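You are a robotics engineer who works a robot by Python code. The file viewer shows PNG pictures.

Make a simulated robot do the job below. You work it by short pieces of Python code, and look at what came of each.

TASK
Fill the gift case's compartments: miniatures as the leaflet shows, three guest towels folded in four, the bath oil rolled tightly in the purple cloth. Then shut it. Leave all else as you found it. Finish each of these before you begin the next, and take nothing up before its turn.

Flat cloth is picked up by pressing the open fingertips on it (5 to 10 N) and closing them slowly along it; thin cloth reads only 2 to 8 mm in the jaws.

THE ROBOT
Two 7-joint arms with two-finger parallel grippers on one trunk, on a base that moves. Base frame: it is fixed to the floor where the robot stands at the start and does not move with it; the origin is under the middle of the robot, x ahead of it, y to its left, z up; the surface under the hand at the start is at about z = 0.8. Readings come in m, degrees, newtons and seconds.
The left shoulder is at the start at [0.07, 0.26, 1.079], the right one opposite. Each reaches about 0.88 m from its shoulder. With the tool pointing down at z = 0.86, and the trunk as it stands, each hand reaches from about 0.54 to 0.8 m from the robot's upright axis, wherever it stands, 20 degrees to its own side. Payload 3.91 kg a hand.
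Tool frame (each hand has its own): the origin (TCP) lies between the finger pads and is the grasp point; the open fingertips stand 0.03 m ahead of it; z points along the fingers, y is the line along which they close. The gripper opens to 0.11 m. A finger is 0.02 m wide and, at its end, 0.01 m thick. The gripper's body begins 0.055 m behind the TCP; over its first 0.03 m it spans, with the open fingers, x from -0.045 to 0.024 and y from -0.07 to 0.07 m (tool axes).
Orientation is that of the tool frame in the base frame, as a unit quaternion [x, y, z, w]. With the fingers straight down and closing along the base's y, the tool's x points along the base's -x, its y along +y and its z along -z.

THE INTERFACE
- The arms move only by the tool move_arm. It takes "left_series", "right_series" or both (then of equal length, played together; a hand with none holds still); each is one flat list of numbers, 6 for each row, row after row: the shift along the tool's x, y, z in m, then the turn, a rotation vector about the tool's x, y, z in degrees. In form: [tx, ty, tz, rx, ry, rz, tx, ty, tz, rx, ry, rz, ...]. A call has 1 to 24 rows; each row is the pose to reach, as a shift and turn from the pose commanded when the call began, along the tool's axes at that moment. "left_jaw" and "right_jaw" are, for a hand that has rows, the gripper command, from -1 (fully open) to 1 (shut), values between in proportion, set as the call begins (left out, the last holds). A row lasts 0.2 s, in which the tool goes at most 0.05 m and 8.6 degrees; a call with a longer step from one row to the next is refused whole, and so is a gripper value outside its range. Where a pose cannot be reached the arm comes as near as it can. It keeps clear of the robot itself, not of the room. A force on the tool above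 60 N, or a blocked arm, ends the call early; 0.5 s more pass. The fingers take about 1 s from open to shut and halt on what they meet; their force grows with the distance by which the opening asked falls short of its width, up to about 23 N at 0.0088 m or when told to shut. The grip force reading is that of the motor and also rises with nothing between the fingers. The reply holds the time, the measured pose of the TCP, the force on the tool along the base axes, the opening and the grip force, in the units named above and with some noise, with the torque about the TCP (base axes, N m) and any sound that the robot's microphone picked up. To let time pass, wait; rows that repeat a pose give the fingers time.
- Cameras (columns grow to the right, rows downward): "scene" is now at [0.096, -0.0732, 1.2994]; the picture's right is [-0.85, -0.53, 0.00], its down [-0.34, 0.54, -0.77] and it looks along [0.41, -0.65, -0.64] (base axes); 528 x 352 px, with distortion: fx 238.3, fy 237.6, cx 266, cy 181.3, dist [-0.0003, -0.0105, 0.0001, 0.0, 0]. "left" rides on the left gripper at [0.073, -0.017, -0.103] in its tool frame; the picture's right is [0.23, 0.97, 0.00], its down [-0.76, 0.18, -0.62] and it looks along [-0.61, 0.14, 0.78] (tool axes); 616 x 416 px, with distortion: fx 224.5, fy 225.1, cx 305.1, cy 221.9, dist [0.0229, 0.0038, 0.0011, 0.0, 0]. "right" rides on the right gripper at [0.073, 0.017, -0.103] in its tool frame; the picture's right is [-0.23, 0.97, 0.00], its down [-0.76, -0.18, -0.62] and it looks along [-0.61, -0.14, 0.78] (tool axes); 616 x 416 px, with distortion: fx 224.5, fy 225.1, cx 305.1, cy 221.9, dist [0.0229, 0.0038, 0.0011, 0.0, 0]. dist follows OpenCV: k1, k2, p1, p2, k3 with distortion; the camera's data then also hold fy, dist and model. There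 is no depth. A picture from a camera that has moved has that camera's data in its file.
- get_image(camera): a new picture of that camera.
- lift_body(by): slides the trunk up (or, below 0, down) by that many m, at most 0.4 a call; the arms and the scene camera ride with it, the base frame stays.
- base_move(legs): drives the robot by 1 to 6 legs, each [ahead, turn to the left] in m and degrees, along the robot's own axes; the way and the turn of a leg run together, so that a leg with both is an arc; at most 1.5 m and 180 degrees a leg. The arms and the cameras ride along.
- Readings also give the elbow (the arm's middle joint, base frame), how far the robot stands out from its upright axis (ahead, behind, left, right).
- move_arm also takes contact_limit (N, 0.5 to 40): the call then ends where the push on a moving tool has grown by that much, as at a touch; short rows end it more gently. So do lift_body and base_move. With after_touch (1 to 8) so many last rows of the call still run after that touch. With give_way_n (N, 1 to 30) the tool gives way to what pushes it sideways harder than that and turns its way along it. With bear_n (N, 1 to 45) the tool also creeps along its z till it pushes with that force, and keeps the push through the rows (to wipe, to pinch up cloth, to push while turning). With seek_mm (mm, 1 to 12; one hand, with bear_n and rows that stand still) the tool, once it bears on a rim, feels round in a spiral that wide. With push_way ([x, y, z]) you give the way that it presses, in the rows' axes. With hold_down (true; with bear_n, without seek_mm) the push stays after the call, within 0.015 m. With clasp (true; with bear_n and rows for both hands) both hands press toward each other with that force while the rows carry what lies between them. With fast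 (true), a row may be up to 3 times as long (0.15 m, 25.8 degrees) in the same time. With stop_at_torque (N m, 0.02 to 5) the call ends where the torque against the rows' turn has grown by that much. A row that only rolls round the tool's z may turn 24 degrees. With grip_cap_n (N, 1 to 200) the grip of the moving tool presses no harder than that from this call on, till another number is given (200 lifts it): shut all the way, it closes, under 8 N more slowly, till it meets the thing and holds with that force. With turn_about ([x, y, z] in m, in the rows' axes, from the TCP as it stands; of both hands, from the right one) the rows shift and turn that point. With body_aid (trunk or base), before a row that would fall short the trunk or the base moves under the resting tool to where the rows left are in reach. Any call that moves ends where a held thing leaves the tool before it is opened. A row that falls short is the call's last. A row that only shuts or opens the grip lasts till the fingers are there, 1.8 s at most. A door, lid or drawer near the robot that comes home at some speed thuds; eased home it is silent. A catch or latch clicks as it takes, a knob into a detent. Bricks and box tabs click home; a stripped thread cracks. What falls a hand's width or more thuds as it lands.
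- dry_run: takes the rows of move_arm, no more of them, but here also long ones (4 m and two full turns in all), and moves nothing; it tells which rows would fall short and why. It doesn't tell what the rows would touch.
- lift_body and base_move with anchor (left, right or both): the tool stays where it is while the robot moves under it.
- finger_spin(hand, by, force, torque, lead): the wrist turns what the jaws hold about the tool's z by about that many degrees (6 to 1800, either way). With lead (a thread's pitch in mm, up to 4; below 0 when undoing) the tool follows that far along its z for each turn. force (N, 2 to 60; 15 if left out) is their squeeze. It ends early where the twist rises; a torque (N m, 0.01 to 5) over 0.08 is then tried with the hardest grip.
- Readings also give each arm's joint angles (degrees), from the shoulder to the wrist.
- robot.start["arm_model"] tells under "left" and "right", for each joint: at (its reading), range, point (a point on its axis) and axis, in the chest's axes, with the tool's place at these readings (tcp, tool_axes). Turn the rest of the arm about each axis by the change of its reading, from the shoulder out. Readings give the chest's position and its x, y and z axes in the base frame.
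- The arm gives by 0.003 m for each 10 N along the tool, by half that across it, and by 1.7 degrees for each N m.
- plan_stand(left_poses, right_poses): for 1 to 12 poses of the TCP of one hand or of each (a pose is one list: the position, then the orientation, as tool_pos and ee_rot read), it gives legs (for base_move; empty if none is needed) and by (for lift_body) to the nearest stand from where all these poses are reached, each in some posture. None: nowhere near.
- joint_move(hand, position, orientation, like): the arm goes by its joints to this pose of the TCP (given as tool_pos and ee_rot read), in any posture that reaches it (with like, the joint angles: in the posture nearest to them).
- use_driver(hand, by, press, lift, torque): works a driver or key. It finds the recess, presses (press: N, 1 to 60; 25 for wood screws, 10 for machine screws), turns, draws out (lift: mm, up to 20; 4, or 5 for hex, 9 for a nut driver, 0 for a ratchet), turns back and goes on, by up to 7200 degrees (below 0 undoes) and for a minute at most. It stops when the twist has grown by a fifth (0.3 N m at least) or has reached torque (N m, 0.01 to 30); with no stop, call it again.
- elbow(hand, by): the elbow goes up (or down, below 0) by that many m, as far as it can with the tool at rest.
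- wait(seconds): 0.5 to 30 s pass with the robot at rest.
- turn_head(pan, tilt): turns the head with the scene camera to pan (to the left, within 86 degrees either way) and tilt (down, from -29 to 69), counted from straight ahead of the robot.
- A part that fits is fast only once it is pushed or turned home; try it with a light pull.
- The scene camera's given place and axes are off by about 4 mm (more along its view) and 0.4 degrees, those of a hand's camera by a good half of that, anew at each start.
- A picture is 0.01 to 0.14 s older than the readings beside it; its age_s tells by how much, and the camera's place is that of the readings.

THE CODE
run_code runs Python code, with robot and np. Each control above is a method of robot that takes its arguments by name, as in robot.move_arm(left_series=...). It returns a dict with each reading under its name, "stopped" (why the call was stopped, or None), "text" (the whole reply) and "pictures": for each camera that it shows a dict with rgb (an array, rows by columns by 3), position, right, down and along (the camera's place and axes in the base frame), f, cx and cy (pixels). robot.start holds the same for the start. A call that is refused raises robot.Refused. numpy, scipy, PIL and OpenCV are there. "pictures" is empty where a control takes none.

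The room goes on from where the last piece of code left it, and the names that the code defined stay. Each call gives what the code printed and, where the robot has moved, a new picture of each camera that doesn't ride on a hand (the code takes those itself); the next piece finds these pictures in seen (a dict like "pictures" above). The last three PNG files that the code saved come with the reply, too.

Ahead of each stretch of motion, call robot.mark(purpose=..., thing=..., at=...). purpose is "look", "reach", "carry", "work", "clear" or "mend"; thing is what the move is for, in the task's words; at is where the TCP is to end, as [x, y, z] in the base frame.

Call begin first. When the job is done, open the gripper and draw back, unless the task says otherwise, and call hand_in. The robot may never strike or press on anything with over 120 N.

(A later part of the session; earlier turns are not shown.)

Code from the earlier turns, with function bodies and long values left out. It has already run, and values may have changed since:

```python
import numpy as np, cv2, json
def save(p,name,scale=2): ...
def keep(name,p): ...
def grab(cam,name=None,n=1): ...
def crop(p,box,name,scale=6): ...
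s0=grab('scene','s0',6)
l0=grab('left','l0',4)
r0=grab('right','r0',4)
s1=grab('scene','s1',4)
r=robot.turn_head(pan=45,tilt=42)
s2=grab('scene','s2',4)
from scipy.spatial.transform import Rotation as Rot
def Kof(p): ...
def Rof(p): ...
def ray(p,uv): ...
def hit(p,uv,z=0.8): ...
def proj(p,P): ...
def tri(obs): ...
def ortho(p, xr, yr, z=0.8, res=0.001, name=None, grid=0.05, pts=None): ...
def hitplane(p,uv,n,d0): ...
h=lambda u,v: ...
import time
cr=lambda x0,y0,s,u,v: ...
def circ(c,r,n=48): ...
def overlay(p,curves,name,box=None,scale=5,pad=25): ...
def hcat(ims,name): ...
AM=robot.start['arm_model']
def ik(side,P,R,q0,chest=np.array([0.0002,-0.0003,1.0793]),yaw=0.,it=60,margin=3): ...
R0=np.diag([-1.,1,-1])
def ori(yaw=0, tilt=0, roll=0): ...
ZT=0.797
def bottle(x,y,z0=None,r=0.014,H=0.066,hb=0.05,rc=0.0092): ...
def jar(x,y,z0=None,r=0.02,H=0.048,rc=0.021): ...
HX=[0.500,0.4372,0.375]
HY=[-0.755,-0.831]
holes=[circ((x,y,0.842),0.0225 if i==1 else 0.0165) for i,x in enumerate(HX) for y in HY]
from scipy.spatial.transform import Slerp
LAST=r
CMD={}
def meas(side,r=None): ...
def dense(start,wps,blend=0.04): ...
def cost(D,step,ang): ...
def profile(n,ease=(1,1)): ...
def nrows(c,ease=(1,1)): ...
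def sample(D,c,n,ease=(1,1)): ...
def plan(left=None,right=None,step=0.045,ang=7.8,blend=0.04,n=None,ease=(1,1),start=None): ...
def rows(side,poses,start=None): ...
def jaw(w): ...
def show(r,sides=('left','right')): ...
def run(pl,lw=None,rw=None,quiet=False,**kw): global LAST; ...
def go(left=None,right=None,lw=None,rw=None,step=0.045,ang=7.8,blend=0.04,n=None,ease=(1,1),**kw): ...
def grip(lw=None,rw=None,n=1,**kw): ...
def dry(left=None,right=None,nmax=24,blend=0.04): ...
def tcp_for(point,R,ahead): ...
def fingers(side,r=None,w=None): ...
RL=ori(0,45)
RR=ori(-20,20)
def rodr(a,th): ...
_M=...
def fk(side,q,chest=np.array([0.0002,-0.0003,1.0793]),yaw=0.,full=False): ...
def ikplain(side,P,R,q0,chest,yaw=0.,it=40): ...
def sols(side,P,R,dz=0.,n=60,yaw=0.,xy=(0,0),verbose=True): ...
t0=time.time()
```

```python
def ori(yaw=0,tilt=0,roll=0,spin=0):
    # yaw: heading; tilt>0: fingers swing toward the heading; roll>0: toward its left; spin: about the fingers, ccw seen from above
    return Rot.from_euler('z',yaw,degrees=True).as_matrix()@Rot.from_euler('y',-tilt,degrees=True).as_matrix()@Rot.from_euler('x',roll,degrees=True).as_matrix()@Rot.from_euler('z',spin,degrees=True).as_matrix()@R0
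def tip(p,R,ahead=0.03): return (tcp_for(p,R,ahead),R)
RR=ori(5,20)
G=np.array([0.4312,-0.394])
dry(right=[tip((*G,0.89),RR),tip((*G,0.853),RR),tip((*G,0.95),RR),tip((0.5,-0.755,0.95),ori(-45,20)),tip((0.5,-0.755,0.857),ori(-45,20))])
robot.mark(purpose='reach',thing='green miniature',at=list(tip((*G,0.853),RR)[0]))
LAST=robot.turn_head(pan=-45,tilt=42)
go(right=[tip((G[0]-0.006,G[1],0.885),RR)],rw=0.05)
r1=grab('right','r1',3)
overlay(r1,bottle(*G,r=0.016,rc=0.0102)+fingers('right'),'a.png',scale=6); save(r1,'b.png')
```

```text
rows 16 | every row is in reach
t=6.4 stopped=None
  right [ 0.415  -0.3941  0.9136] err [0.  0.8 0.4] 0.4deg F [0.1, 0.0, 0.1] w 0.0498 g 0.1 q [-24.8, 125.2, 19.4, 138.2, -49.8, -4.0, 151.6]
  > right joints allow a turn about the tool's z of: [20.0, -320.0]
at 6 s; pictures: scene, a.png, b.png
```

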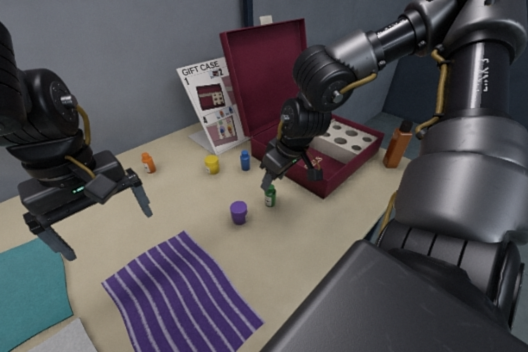

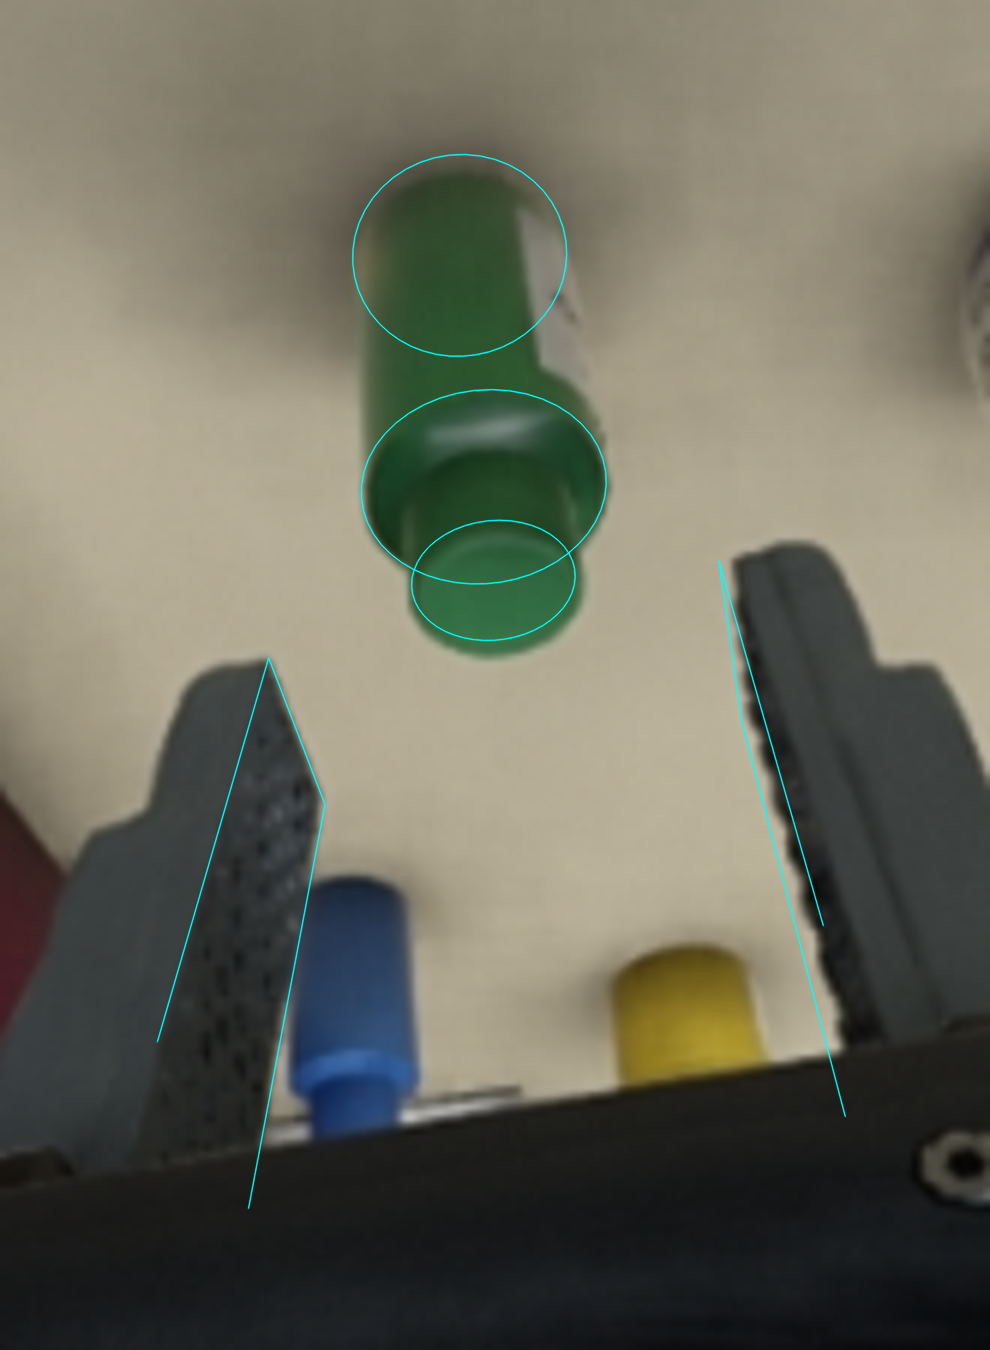

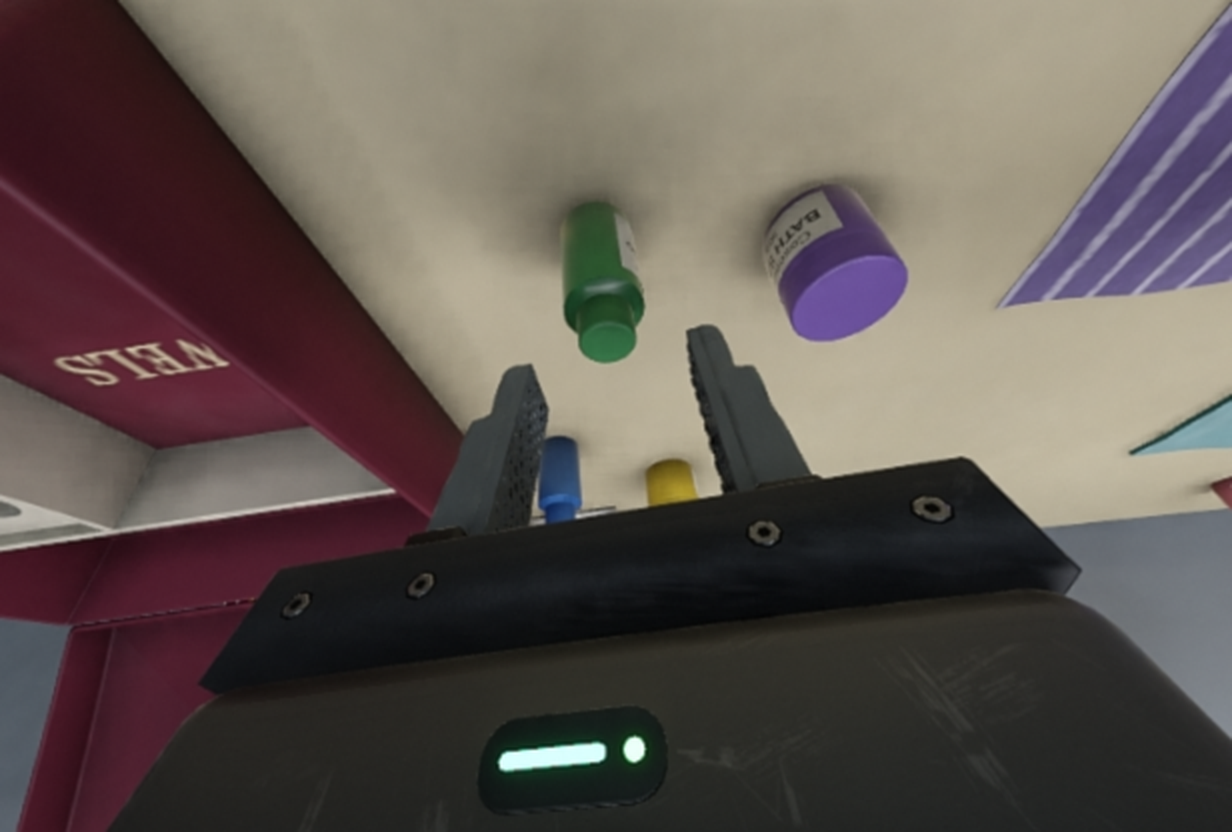

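```python
s3=grab('scene','s3',4)
print('green top',tri([(r0,cr(330,60,5,250,328)),(r1,h(607,341))]))
print('purple top',tri([(r0,cr(330,60,5,792,249)),(r1,h(849.5,298))]))
print('cloth corner',tri([(r0,h(1124,279)),(r1,h(998,307))]))
crop(s3,(370,105,440,185),'a.png',10)
crop(s3,(165,5,320,150),'b.png',7)
ZT=0.80
hcat([overlay(r1,bottle(0.4315,-0.394,r=0.0155,rc=0.0105,H=0.066,hb=0.049)+jar(0.447,-0.2965,r=0.021,rc=0.0215,H=0.047),None,scale=5,pad=10)],'c.png')
```

```text
green top (array([ 0.4303, -0.3939,  0.8653]), [0.0002, 0.0002])
purple top (array([ 0.4455, -0.2965,  0.8475]), [0.0005, 0.0005])
cloth corner (array([ 0.5181, -0.1769,  0.8002]), [0.0006, 0.0006])
at 6 s; pictures: a.png, b.png, c.png
```

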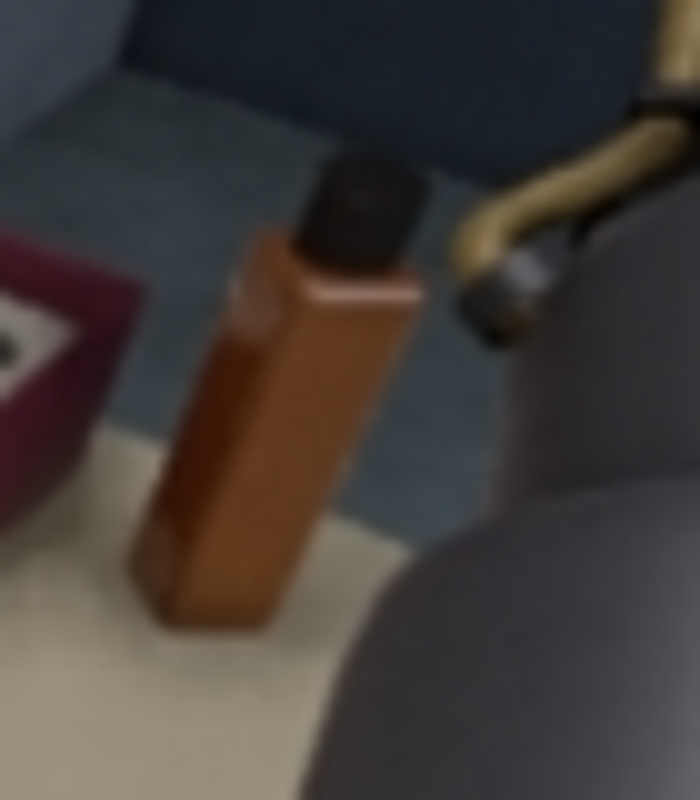

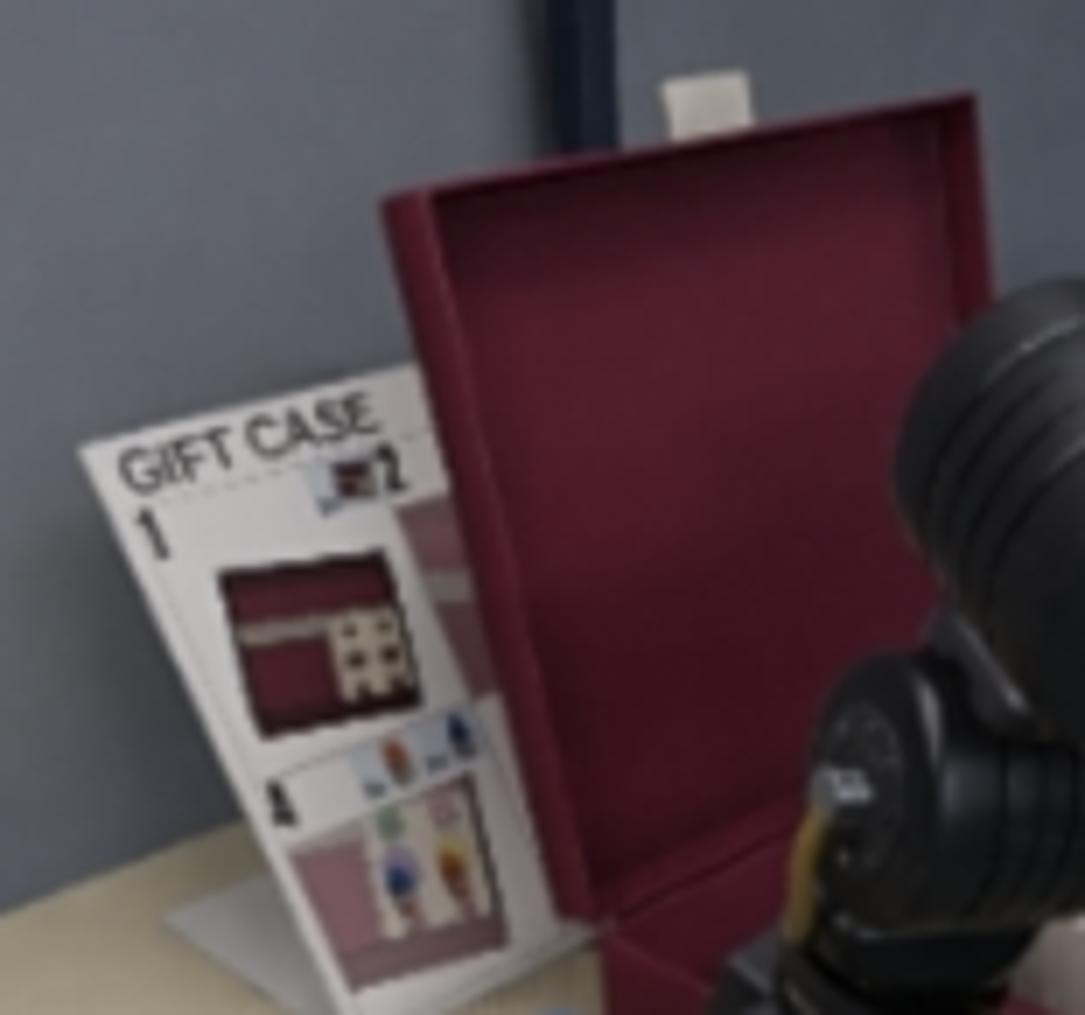

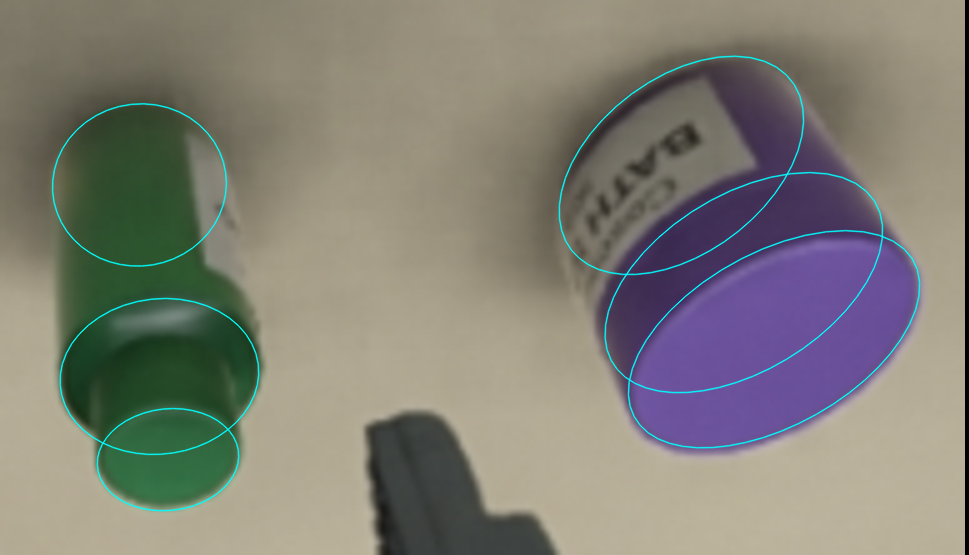

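```python
G=np.array([0.431,-0.3946])
go(right=[tip((*G,0.854),RR)],step=0.02)
grip(rw=0.0,grip_cap_n=15)
gP,gR=meas('right'); r2=grab('right','r2',3)
RH=ori(-42,20)
robot.mark(purpose='carry',thing='green miniature',at=list(tip((0.5,-0.756,0.858),RH)[0]))
go(right=[tip((*G,0.945),RR),tip((0.495,-0.75,0.95),RH),tip((0.497,-0.752,0.925),RH)],blend=0.04)
r3=grab('right','r3',4)
holes=[circ((x,y,0.842),0.023 if i==1 else 0.017) for i,x in enumerate(HX) for y in HY]
overlay(r3,holes,'a.png',scale=4); save(r3,'b.png')
```

```text
t=7.4 stopped=None
  right [ 0.4207 -0.3959  0.882 ] err [-0.1 -0.4 -0.2] 0.2deg F [0.0, 0.0, 0.0] w 0.0498 g 0.0 q [-31.4, 124.7, 19.3, 136.7, -47.2, -9.1, 149.5]
  > right joints allow a turn about the tool's z of: [20.0, -320.0]
t=9.2 stopped=None
  right [ 0.4209 -0.3957  0.8825] err [ 0.1 -0.2  0.3] 0.1deg F [0.2, -0.1, 0.4] w 0.0205 g 12.6 q [-31.5, 125.1, 19.4, 136.7, -47.2, -8.7, 149.8]
  > right joints allow a turn about the tool's z of: [20.0, -320.0]
t=12.3 stopped=None
  right [ 0.489  -0.7455  0.9535] err [-0.4 -0.4  0.3] 0.3deg F [0.1, -0.3, -0.3] w 0.0205 g 13.1 q [-32.2, 121.8, 7.3, 69.6, -55.2, 21.4, 136.5]
  > right joints allow a turn about the tool's z of: [40.0, -350.0]
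at 12 s; pictures: scene, a.png, b.png
```

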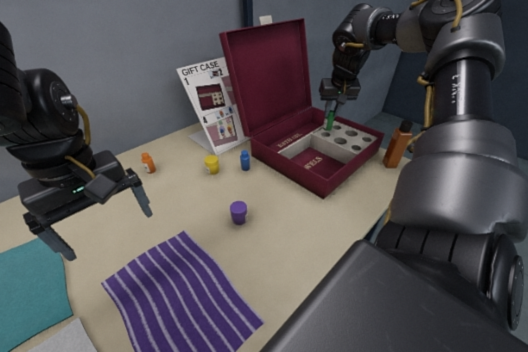

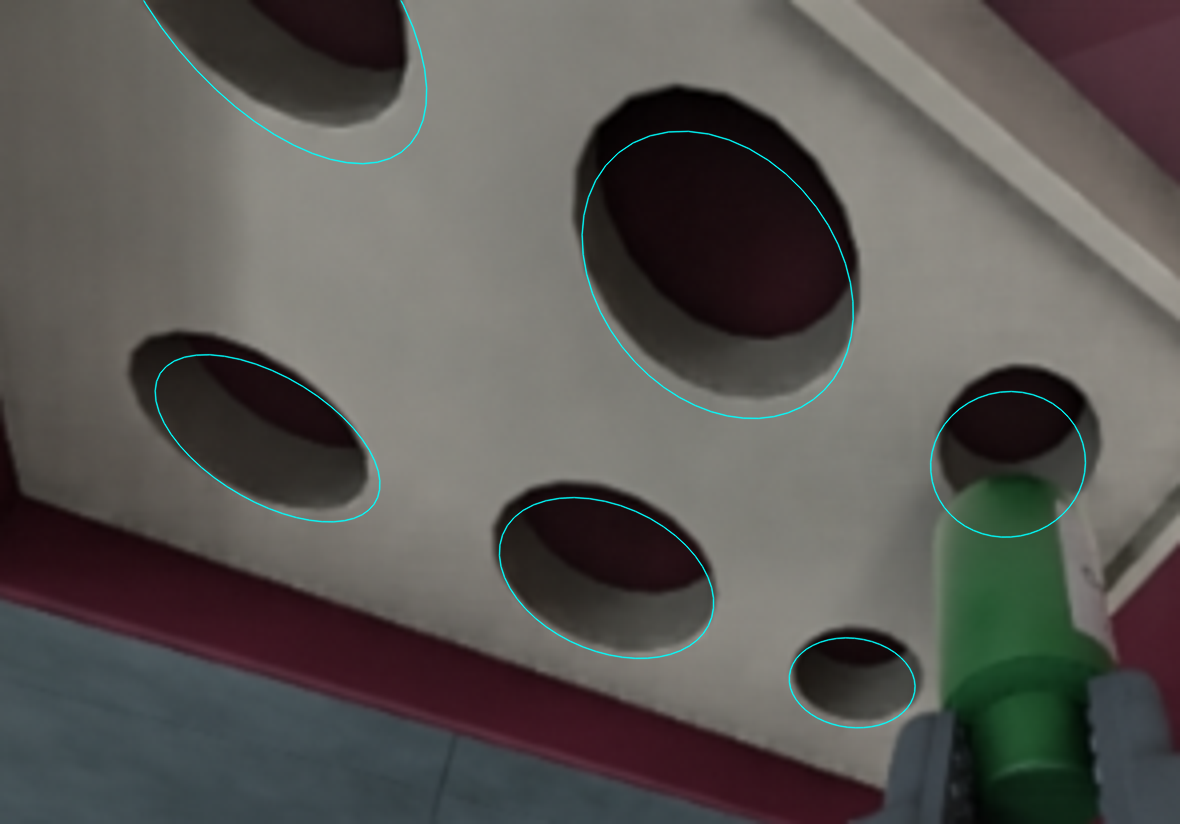

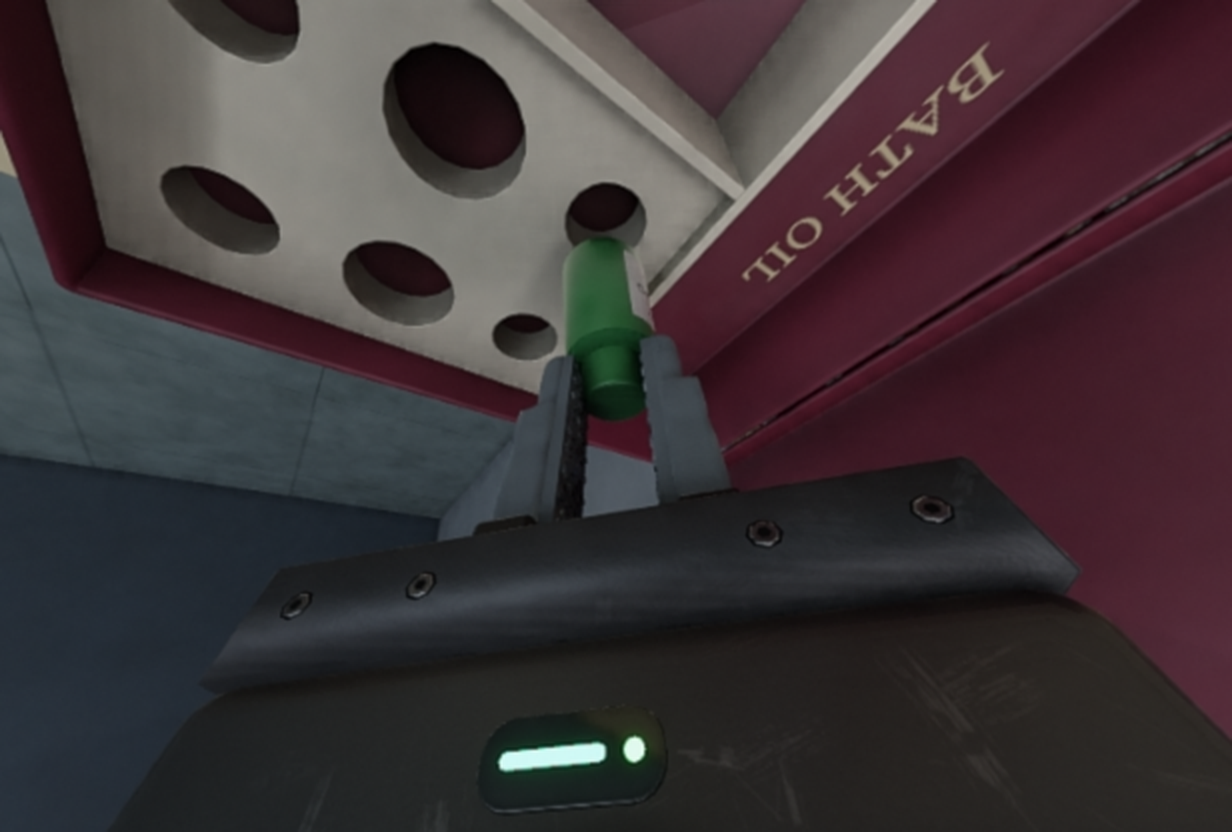

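```python
from scipy.optimize import least_squares
from scipy.ndimage import map_coordinates, gaussian_filter
def edge_pts(p,c,r,rng=0.006,mask=None,n=60,sign=1):
    g=gaussian_filter(p['rgb'].astype(float).mean(2),0.6); H,W=g.shape; out=[]
    for a in np.linspace(0,2*np.pi,n,endpoint=False):
        rr=np.linspace(r-rng,r+rng,61)
        uv=proj(p,np.c_[c[0]+rr*np.cos(a),c[1]+rr*np.sin(a),np.full(61,c[2])])
        if uv.min()<2 or uv[:,0].max()>W-3 or uv[:,1].max()>H-3: continue
        v=map_coordinates(g,[uv[:,1],uv[:,0]],order=3); d=sign*np.gradient(v)
        thr=0.55*d.max(); ks=[k for k in range(1,60) if d[k]>=thr and d[k]>=d[k-1] and d[k]>=d[k+1]]
        if not ks: continue
        k=ks[-1]
        if mask is not None and mask(uv[k]): continue
        out.append(uv[k])
    return np.array(out)
names=['BL','BR','ML','MR','FL','FR']
Hc={n:np.array([x,y,0.842]) for n,(x,y) in zip(names,[(x,y) for x in HX for y in HY])}
Hr={n:0.023 if n[0]=='M' else 0.017 for n in names}
views=[(r0,None),(r3,lambda uv: uv[0]>280 and uv[1]>116 and uv[0]<330)]
for it,rg in enumerate([0.008,0.003]):
    E=[(p,n,edge_pts(p,Hc[n],Hr[n],rg,m)) for p,m in views for n in names]
    E=[e for e in E if len(e[2])>5]
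    def res(x):
        o=[]
        for p,n,uv in E:
            i=names.index(n); q=hit(p,uv,x[12]); o.append(np.linalg.norm(q[:,:2]-x[2*i:2*i+2],axis=1)-(x[14] if n[0]=='M' else x[13]))
        return np.concatenate(o)
    x=least_squares(res,np.r_[np.concatenate([Hc[n][:2] for n in names]),0.842,0.017,0.023],loss='cauchy',f_scale=0.0005).x
    for i,n in enumerate(names): Hc[n]=np.r_[x[2*i:2*i+2],x[12]]; Hr[n]=x[14] if n[0]=='M' else x[13]
    print(x,np.median(np.abs(res(x))))
holes=[circ(Hc[n],Hr[n]) for n in names]
P,R=meas('right')
def held(curves,g,now): return [((c-g[0])@g[1])@now[1].T+now[0] for c in curves]
gb=bottle(0.4312,-0.3948,r=0.0155,rc=0.0105,H=0.066,hb=0.049)
overlay(r3,holes+held(gb,(gP,gR),(P,R)),'a.png',scale=4)
hcat([overlay(r2,gb,None,scale=8,pad=15),overlay(r3,held(gb,(gP,gR),(P,R)),None,scale=8,pad=15)],'b.png')
overlay(r0,holes,'c.png',scale=5)
```

```text
[ 0.4954 -0.7452  0.4962 -0.8193  0.4347 -0.7458  0.4354 -0.8198  0.3744 -0.7466  0.3748 -0.8203  0.8514  0.0165  0.0224] 0.00016623861870018394
[ 0.4954 -0.7453  0.4962 -0.8193  0.4347 -0.7458  0.4354 -0.8198  0.3743 -0.7466  0.3748 -0.8203  0.8514  0.0165  0.0224] 0.00017493534417927468
at 12 s; pictures: a.png, b.png, c.png
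```

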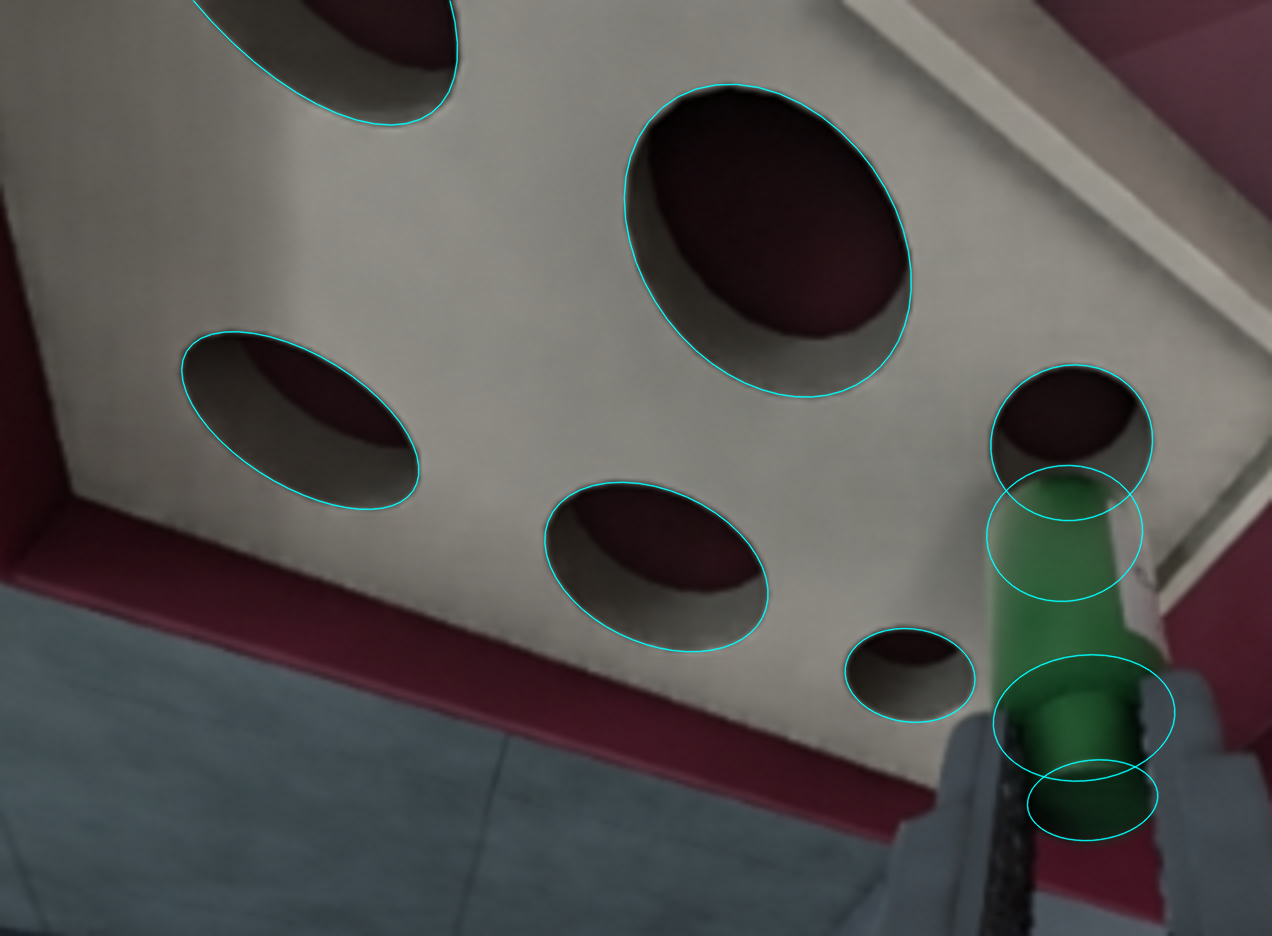

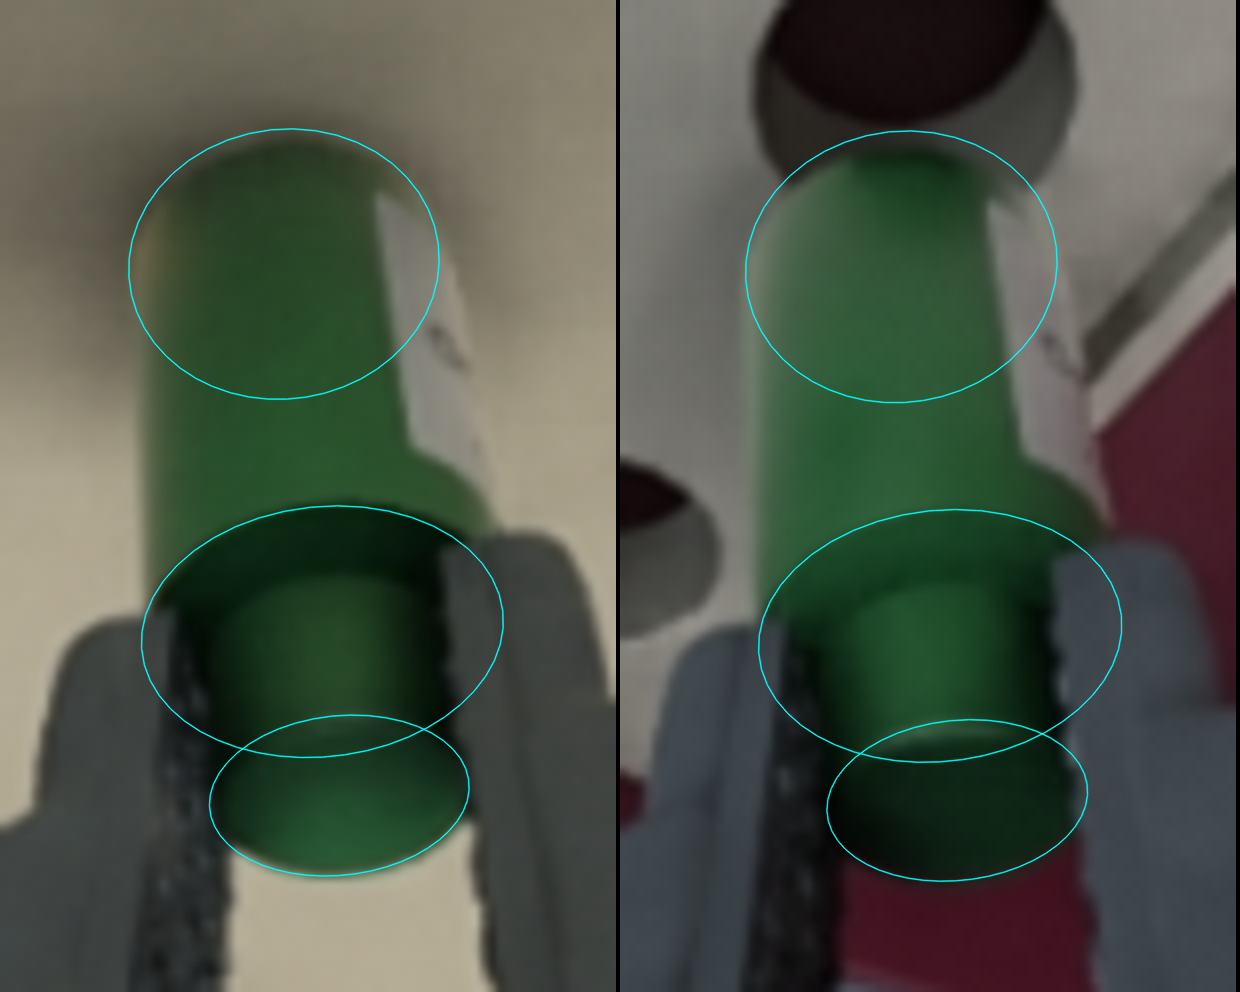

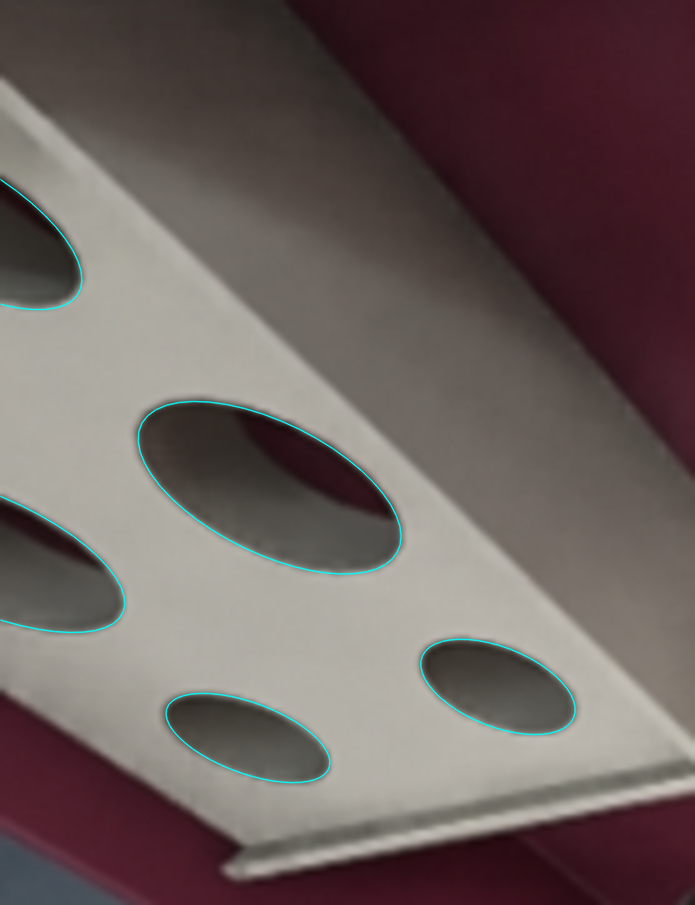

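```python
def place_pose(bottom_local,R,target): return (np.array(target,float)-R@bottom_local,R)
bl=gR.T@(np.array([0.4316,-0.3946,0.80])-gP)
def insert(hole,bl,R,zend=0.801,lim=3):
    c=Hc[hole]
    go(right=[place_pose(bl,R,(c[0],c[1],0.856))],step=0.012,quiet=True)
    r=go(right=[place_pose(bl,R,(c[0],c[1],zend))],step=0.012,ease=(0,0),contact_limit=lim)
    P,Rm=meas('right'); print('bottom at',P+Rm@bl)
    return r
insert('BL',bl,RH)
r4=grab('right','r4',2); crop(r4,(200,80,420,260),'a.png',5)
```

```text
t=14.9 stopped=stopped in row 4 (right hand): the force on the tool changed by as much as was asked; the commanded pose now lies on the row's line, as far along as the tool got
  right [ 0.4872 -0.7383  0.9127] err [0. 0. 0.] 0.0deg F [0.1, -0.3, -0.2] w 0.0205 g 13.1 q [-34.8, 119.0, 8.6, 73.4, -52.6, 16.6, 138.9]
  > right joints allow a turn about the tool's z of: [40.0, -350.0]
  > stopped in row 4 (right hand): the force on the tool changed by as much as was asked; the commanded pose now lies on the row's line, as far along as the tool got
bottom at [ 0.4953 -0.7451  0.8302]
at 15 s; pictures: scene, a.png
```

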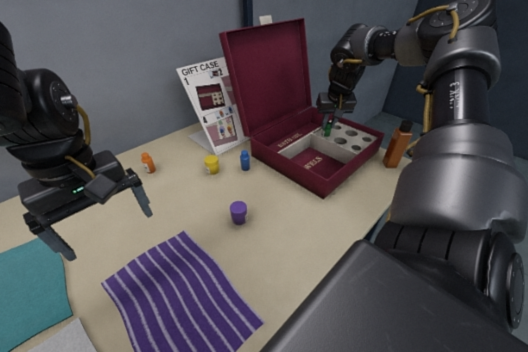

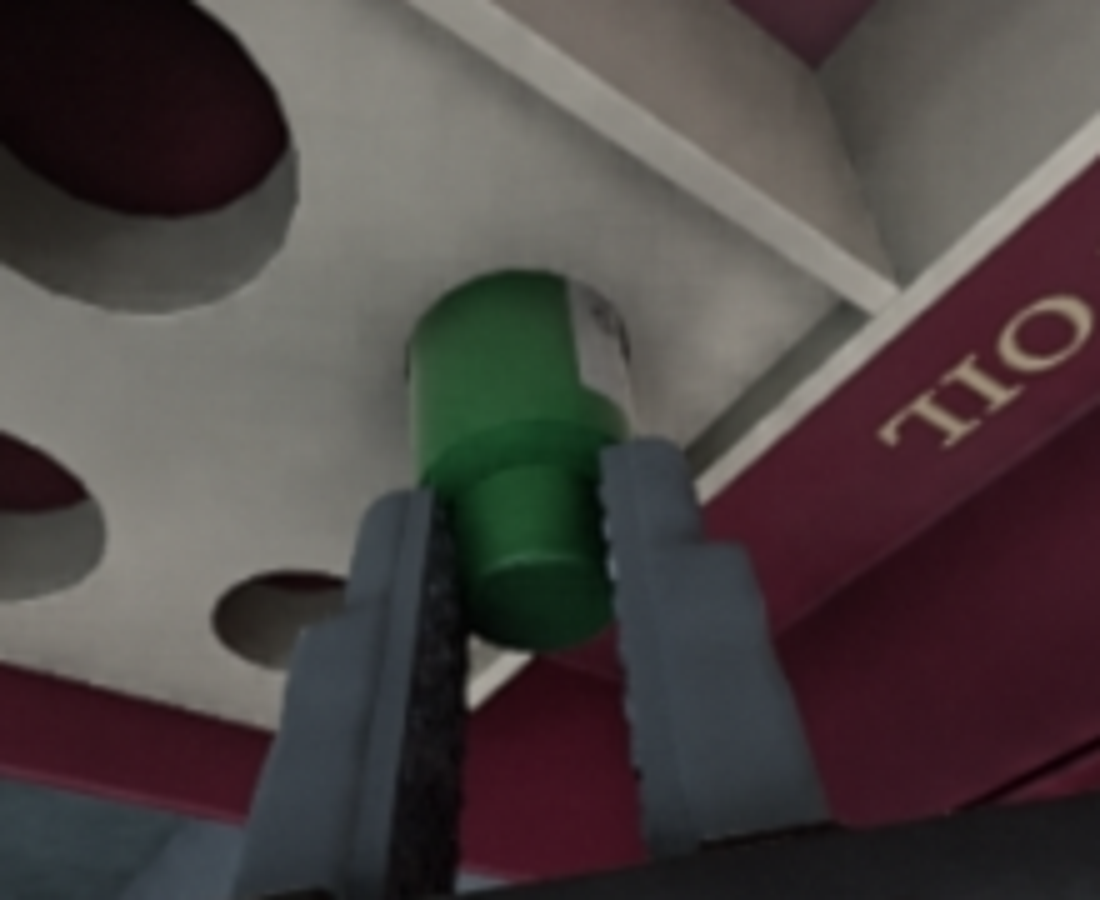

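```python
overlay(r4,[circ((*Hc[n][:2],0.8295),Hr[n]) for n in ['ML','MR','BR']],'a.png',scale=4)
from scipy.spatial import cKDTree
def boxpts(x,y,z,d=0.004):
    ax=[np.linspace(a,b,max(2,int((b-a)/d)+1)) for a,b in(x,y,z)]
    G_=np.stack(np.meshgrid(*ax,indexing='ij'),-1).reshape(-1,3)
    m=np.zeros(len(G_),bool)
    for k,(a,b) in enumerate((x,y,z)): m|=(G_[:,k]==a)|(G_[:,k]==b)
    return G_[m]
def gparts(side,w):
    sg=1 if side=='right' else -1
    f=np.vstack([boxpts((-.01,.01),(w/2,w/2+.01),(0.012,.03),.003),boxpts((-.01,.01),(w/2,w/2+.017),(-.055,.012),.003)]); f=np.vstack([f,f*[1,-1,1]])
    b=np.vstack([boxpts((-.045,.024),(-.07,.07),(-.085,-.055),.006),boxpts((-.045,.04),(-.065,.065),(-.13,-.085),.008),boxpts((-.045,.045),(-.05,.05),(-.24,-.13),.01)])
    c=boxpts((0.05,.105),(sg*.017-.025,sg*.017+.025),(-.135,-.088),.006)
    return dict(f=f,b=b,c=c)
def gworld(side,pose,w): return {k:v@pose[1].T+pose[0] for k,v in gparts(side,w).items()}
def clear2(pl,wl,pr,wr):
    A=gworld('left',pl,wl); B=gworld('right',pr,wr)
    return {a+b:round(float(cKDTree(A[a]).query(B[b])[0].min()),3) for a in A for b in B}
Hh=np.array([0.56,-0.06,0.86])
for yl,tl,yr,tr in [(-60,55,70,30),(-70,55,80,30),(-80,55,90,25),(-60,55,60,30),(-90,55,90,20)]:
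    pl=tip(Hh+[0,0,0.02],ori(yl,tl,0,180),0.018); pr=tip(Hh+[0,0,0.055],ori(yr,tr))
    print(yl,tl,yr,tr,clear2(pl,0.03,pr,0.045))
RLp=ori(0,55,0,180)
print({k:v[:,2].min() for k,v in gworld('left',tip((0.868,0.262,0.82),RLp,0.018),0.06).items()})
sols('left',*tip((0.868,0.262,0.82),RLp,0.018)); print()
sols('left',*tip(Hh+[0,0,0.02],ori(-70,55,0,180),0.018)); print()
sols('right',*tip(Hh+[0,0,0.055],ori(80,30)))
print(hit(s1,h(383,268),0.866),hit(s2,h(767,285),0.866))
```

```text
-60 55 70 30 {'ff': 0.004, 'fb': 0.077, 'fc': 0.125, 'bf': 0.017, 'bb': 0.036, 'bc': 0.101, 'cf': 0.051, 'cb': 0.02, 'cc': 0.118}
-70 55 80 30 {'ff': 0.009, 'fb': 0.087, 'fc': 0.132, 'bf': 0.027, 'bb': 0.049, 'bc': 0.126, 'cf': 0.062, 'cb': 0.028, 'cc': 0.126}
-80 55 90 25 {'ff': 0.014, 'fb': 0.092, 'fc': 0.141, 'bf': 0.038, 'bb': 0.059, 'bc': 0.145, 'cf': 0.061, 'cb': 0.025, 'cc': 0.123}
-60 55 60 30 {'ff': 0.002, 'fb': 0.072, 'fc': 0.119, 'bf': 0.013, 'bb': 0.028, 'bc': 0.088, 'cf': 0.045, 'cb': 0.015, 'cc': 0.114}
-90 55 90 20 {'ff': 0.016, 'fb': 0.09, 'fc': 0.146, 'bf': 0.042, 'bb': 0.062, 'bc': 0.149, 'cf': 0.054, 'cb': 0.018, 'cc': 0.115}
{'f': np.float64(0.8049255623208974), 'b': np.float64(0.8250092378606216), 'c': np.float64(0.9217567044676603)}
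   q [  54    3   -5   53   -5  -52 -171] elbow [0.39 0.28 0.88] margin 1
   q [ 55  -8  16  53  12 -50 155] elbow [0.4  0.22 0.89] margin 14
   q [ 59 -13  29  52  20 -47 137] elbow [0.4  0.19 0.91] margin 9
   q [  62   17  -38   51  -24  -43 -125] elbow [0.41 0.35 0.93] margin 39
   q [ 64 -18  46  51  26 -41 117] elbow [0.41 0.16 0.94] margin 4
   q [ 72 -21  65  50  29 -34  98] elbow [0.42 0.15 0.98] margin 1
   q [ 76  22 -78  50 -29 -29 -87] elbow [0.42 0.38 1.  ] margin 45
   q [ 80 -22  89  50  29 -26  78] elbow [0.43 0.15 1.02] margin 1
   q [ 84  22 -99  50 -28 -22 -70] elbow [0.43 0.37 1.04] margin 44
   q [  91   18 -122   51  -23  -15  -51] elbow [0.44 0.36 1.07] margin 25
   q [  97   14 -141   52  -17  -11  -35] elbow [0.44 0.33 1.1 ] margin 5
   q [ 98 -12 146  53  15 -10  30] elbow [0.44 0.2  1.1 ] margin 1

   q [  53    7  -31   99  -83  -29 -107] elbow [0.39 0.29 0.87] margin 1
   q [ 65  18 -56 102 -62 -19 -99] elbow [0.41 0.36 0.94] margin 22
   q [ 81  24 -83 104 -39 -13 -90] elbow [0.42 0.39 1.03] margin 39
   q [ 101   21 -116  106  -13   -8  -79] elbow [0.43 0.37 1.14] margin 31
   q [ 116    8 -145  106   15   -9  -67] elbow [0.42 0.3  1.22] margin 2

   q [ 90  26 -69  96 -81   7  82] elbow [ 0.42 -0.4   1.09] margin 3
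   q [105  28 -97  99 -58  16  89] elbow [ 0.41 -0.41  1.17] margin 26
   q [ 128   18 -139  103  -15   24  104] elbow [ 0.37 -0.36  1.29] margin 7
[0.8624 0.2593 0.866 ] [0.8609 0.2599 0.866 ]
at 15 s; pictures: a.png
```

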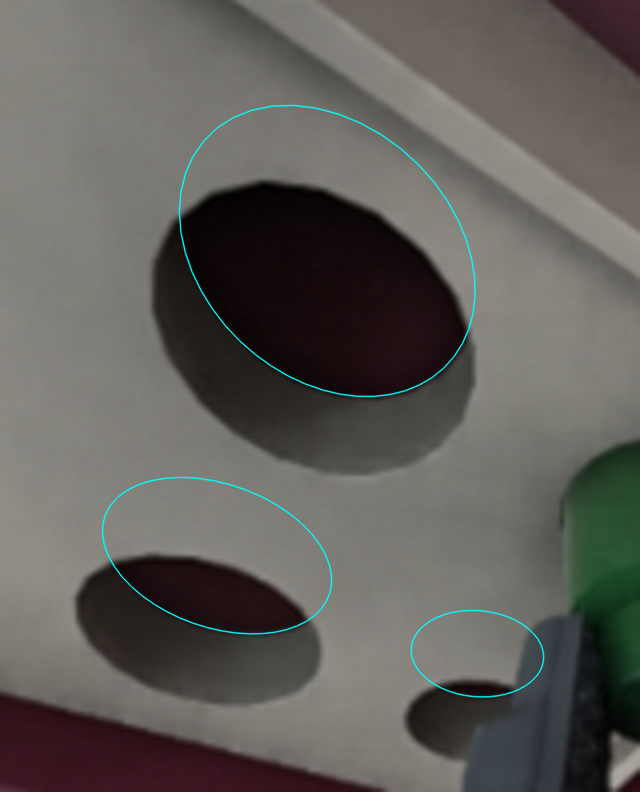

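```python
robot.mark(purpose='clear',thing='green miniature',at=[0.47,-0.72,1.01])
grip(rw=0.04)
P,R=CMD['right']
go(right=[(P+[-0.003,0.003,0.04],R),(np.array([0.465,-0.715,1.01]),R)])
r5=grab('right','r5',3); save(r5,'a.png')
def jpath(side,qb,qa=None,n=9,dz=0):
    qa=np.array(LAST[side+'_joint angles'] if qa is None else qa,float)
    for t in np.linspace(0,1,n):
        q=qa+(np.array(qb)-qa)*t; P,R,pts,_=fk(side,q,np.array(LAST['chest position']),0,True)
        print('  ',np.round(P,3),'z',np.round(R[:,2],2),'elbow',np.round(pts[3],2),'wrist',np.round(pts[5],2))
pre=tip((0.56,-0.16,0.99),ori(85,28))
S=sols('right',*pre)
jpath('right',S[1][0])
```

```text
t=15.7 stopped=None
  right [ 0.4874 -0.7385  0.9125] err [ 0.2 -0.2 -0.2] 0.0deg F [0.1, -0.3, 0.1] w 0.0406 g 0.0 q [-34.8, 119.0, 8.6, 73.4, -52.6, 16.6, 138.9]
  > right joints allow a turn about the tool's z of: [40.0, -350.0]
t=17.0 stopped=None
  right [ 0.4647 -0.7147  1.0098] err [-0.3  0.3 -0.2] 0.0deg F [0.0, -0.3, 0.2] w 0.0406 g 0.1 q [-19.5, 122.9, 5.9, 77.9, -64.4, 19.9, 137.6]
  > right joints allow a turn about the tool's z of: [40.0, -340.0]
   q [105  35 -79  92 -83  25  69] elbow [ 0.38 -0.45  1.17] margin 1
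   q [116  36 -98  95 -67  32  74] elbow [ 0.36 -0.46  1.22] margin 17
   q [ 129   33 -124   98  -43   39   83] elbow [ 0.34 -0.45  1.27] margin 23
   q [134 -16 139  92  83  25 131] elbow [ 0.35 -0.17  1.32] margin 1
   q [ 139   26 -146  100  -17   42   93] elbow [ 0.32 -0.41  1.32] margin 1
   [ 0.464 -0.715  1.01 ] z [ 0.25 -0.22 -0.94] elbow [ 0.17 -0.58  1.27] wrist [ 0.42 -0.67  1.19]
   [ 0.407 -0.734  0.96 ] z [ 0.3  -0.07 -0.95] elbow [ 0.11 -0.61  1.22] wrist [ 0.35 -0.72  1.14]
   [ 0.397 -0.702  0.892] z [ 0.36  0.14 -0.92] elbow [ 0.08 -0.63  1.15] wrist [ 0.33 -0.73  1.07]
   [ 0.431 -0.629  0.841] z [ 0.39  0.37 -0.84] elbow [ 0.1  -0.64  1.08] wrist [ 0.36 -0.7   1.  ]
   [ 0.487 -0.527  0.828] z [ 0.36  0.56 -0.75] elbow [ 0.15 -0.63  1.04] wrist [ 0.42 -0.63  0.97]
   [ 0.538 -0.414  0.854] z [ 0.26  0.69 -0.68] elbow [ 0.22 -0.6   1.03] wrist [ 0.49 -0.54  0.98]
   [ 0.566 -0.309  0.904] z [ 0.13  0.72 -0.68] elbow [ 0.29 -0.57  1.06] wrist [ 0.54 -0.45  1.03]
   [ 0.57  -0.226  0.962] z [ 0.04  0.64 -0.76] elbow [ 0.35 -0.52  1.12] wrist [ 0.56 -0.35  1.11]
   [ 0.559 -0.174  1.016] z [ 0.04  0.47 -0.88] elbow [ 0.36 -0.46  1.22] wrist [ 0.55 -0.26  1.18]
at 17 s; pictures: scene, a.png
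```

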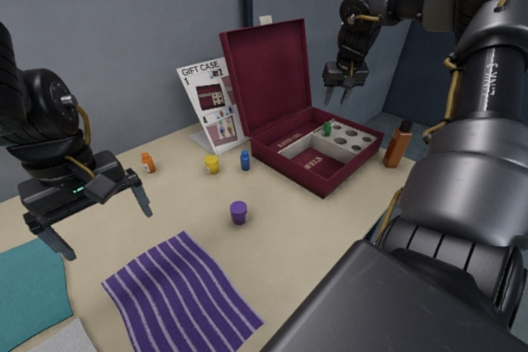

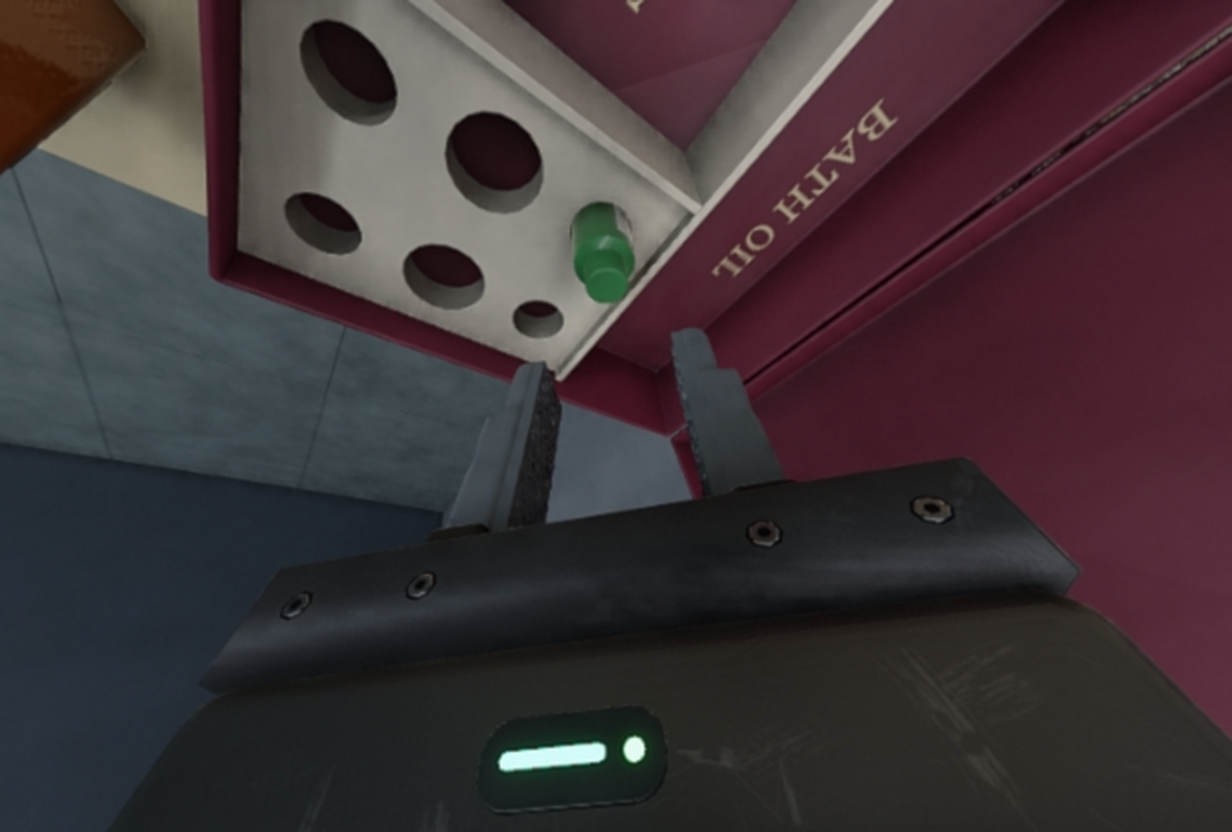

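```python
PK=np.array([0.864,0.26])
RLp=ori(0,55,0,180)
pre=tip((PK[0]-0.045,PK[1],0.85),RLp,0.018)
wp=[(np.array([0.63,0.11,0.99]),ori(0,25,0,90)),pre]
dry(left=wp+[tip((*PK,0.82),RLp,0.018)])
pl=plan(left=wp,ang=8.45); print(len(pl['left']))
```

```text
rows 27 | left hand would fall short: row 23 (row 23: joint 3 at its end (1 is at the shoulder); short by 0.025 m and 257.0 degrees; another posture of the arm reaches the last pose; with body_aid the robot looks for a place from which the rows are in reach)
24
at 17 s; pictures: scene
```

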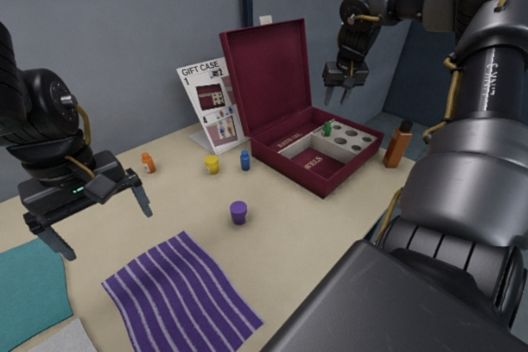

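```python
def rows(side,poses,start=None):
    P0,Ra=start or CMD[side]; o=[]; prev=np.zeros(3)
    for P,R in poses:
        v=Rot.from_matrix(Ra.T@R).as_rotvec(); a=np.linalg.norm(v)
        if a>1e-6:
            v2=v*(a-2*np.pi)/a
            if np.linalg.norm(v2-prev)<np.linalg.norm(v-prev): v=v2
        prev=v
        o+=list(Ra.T@(P-P0))+list(np.degrees(v))
    return [round(float(v),5) for v in o]
def ok(r): return 'every row is in reach' in r['text']
d=dry(left=wp+[tip((*PK,0.82),RLp,0.018)])
if ok(d):
    robot.mark(purpose='reach',thing='pink miniature',at=list(tip((*PK,0.82),RLp,0.018)[0]))
    go(left=wp,lw=0.06,ang=8.0)
    l1=grab('left','l1',3); save(l1,'a.png')
    overlay(l1,bottle(*PK,r=0.015,rc=0.0105,hb=0.049)+fingers('left'),'b.png',scale=5)
```

```text
rows 27 | every row is in reach
t=22.9 stopped=None
  left [0.8047 0.2605 0.8599] err [ 0.4  0.5 -0.4] 0.1deg F [-0.4, 0.1, 0.5] w 0.0601 g 0.1 q [94.9, 27.7, -114.0, 71.6, -29.7, -27.4, -51.7]
  > left joints allow a turn about the tool's z of: [140.0, -360.0]
at 23 s; pictures: scene, a.png, b.png
```

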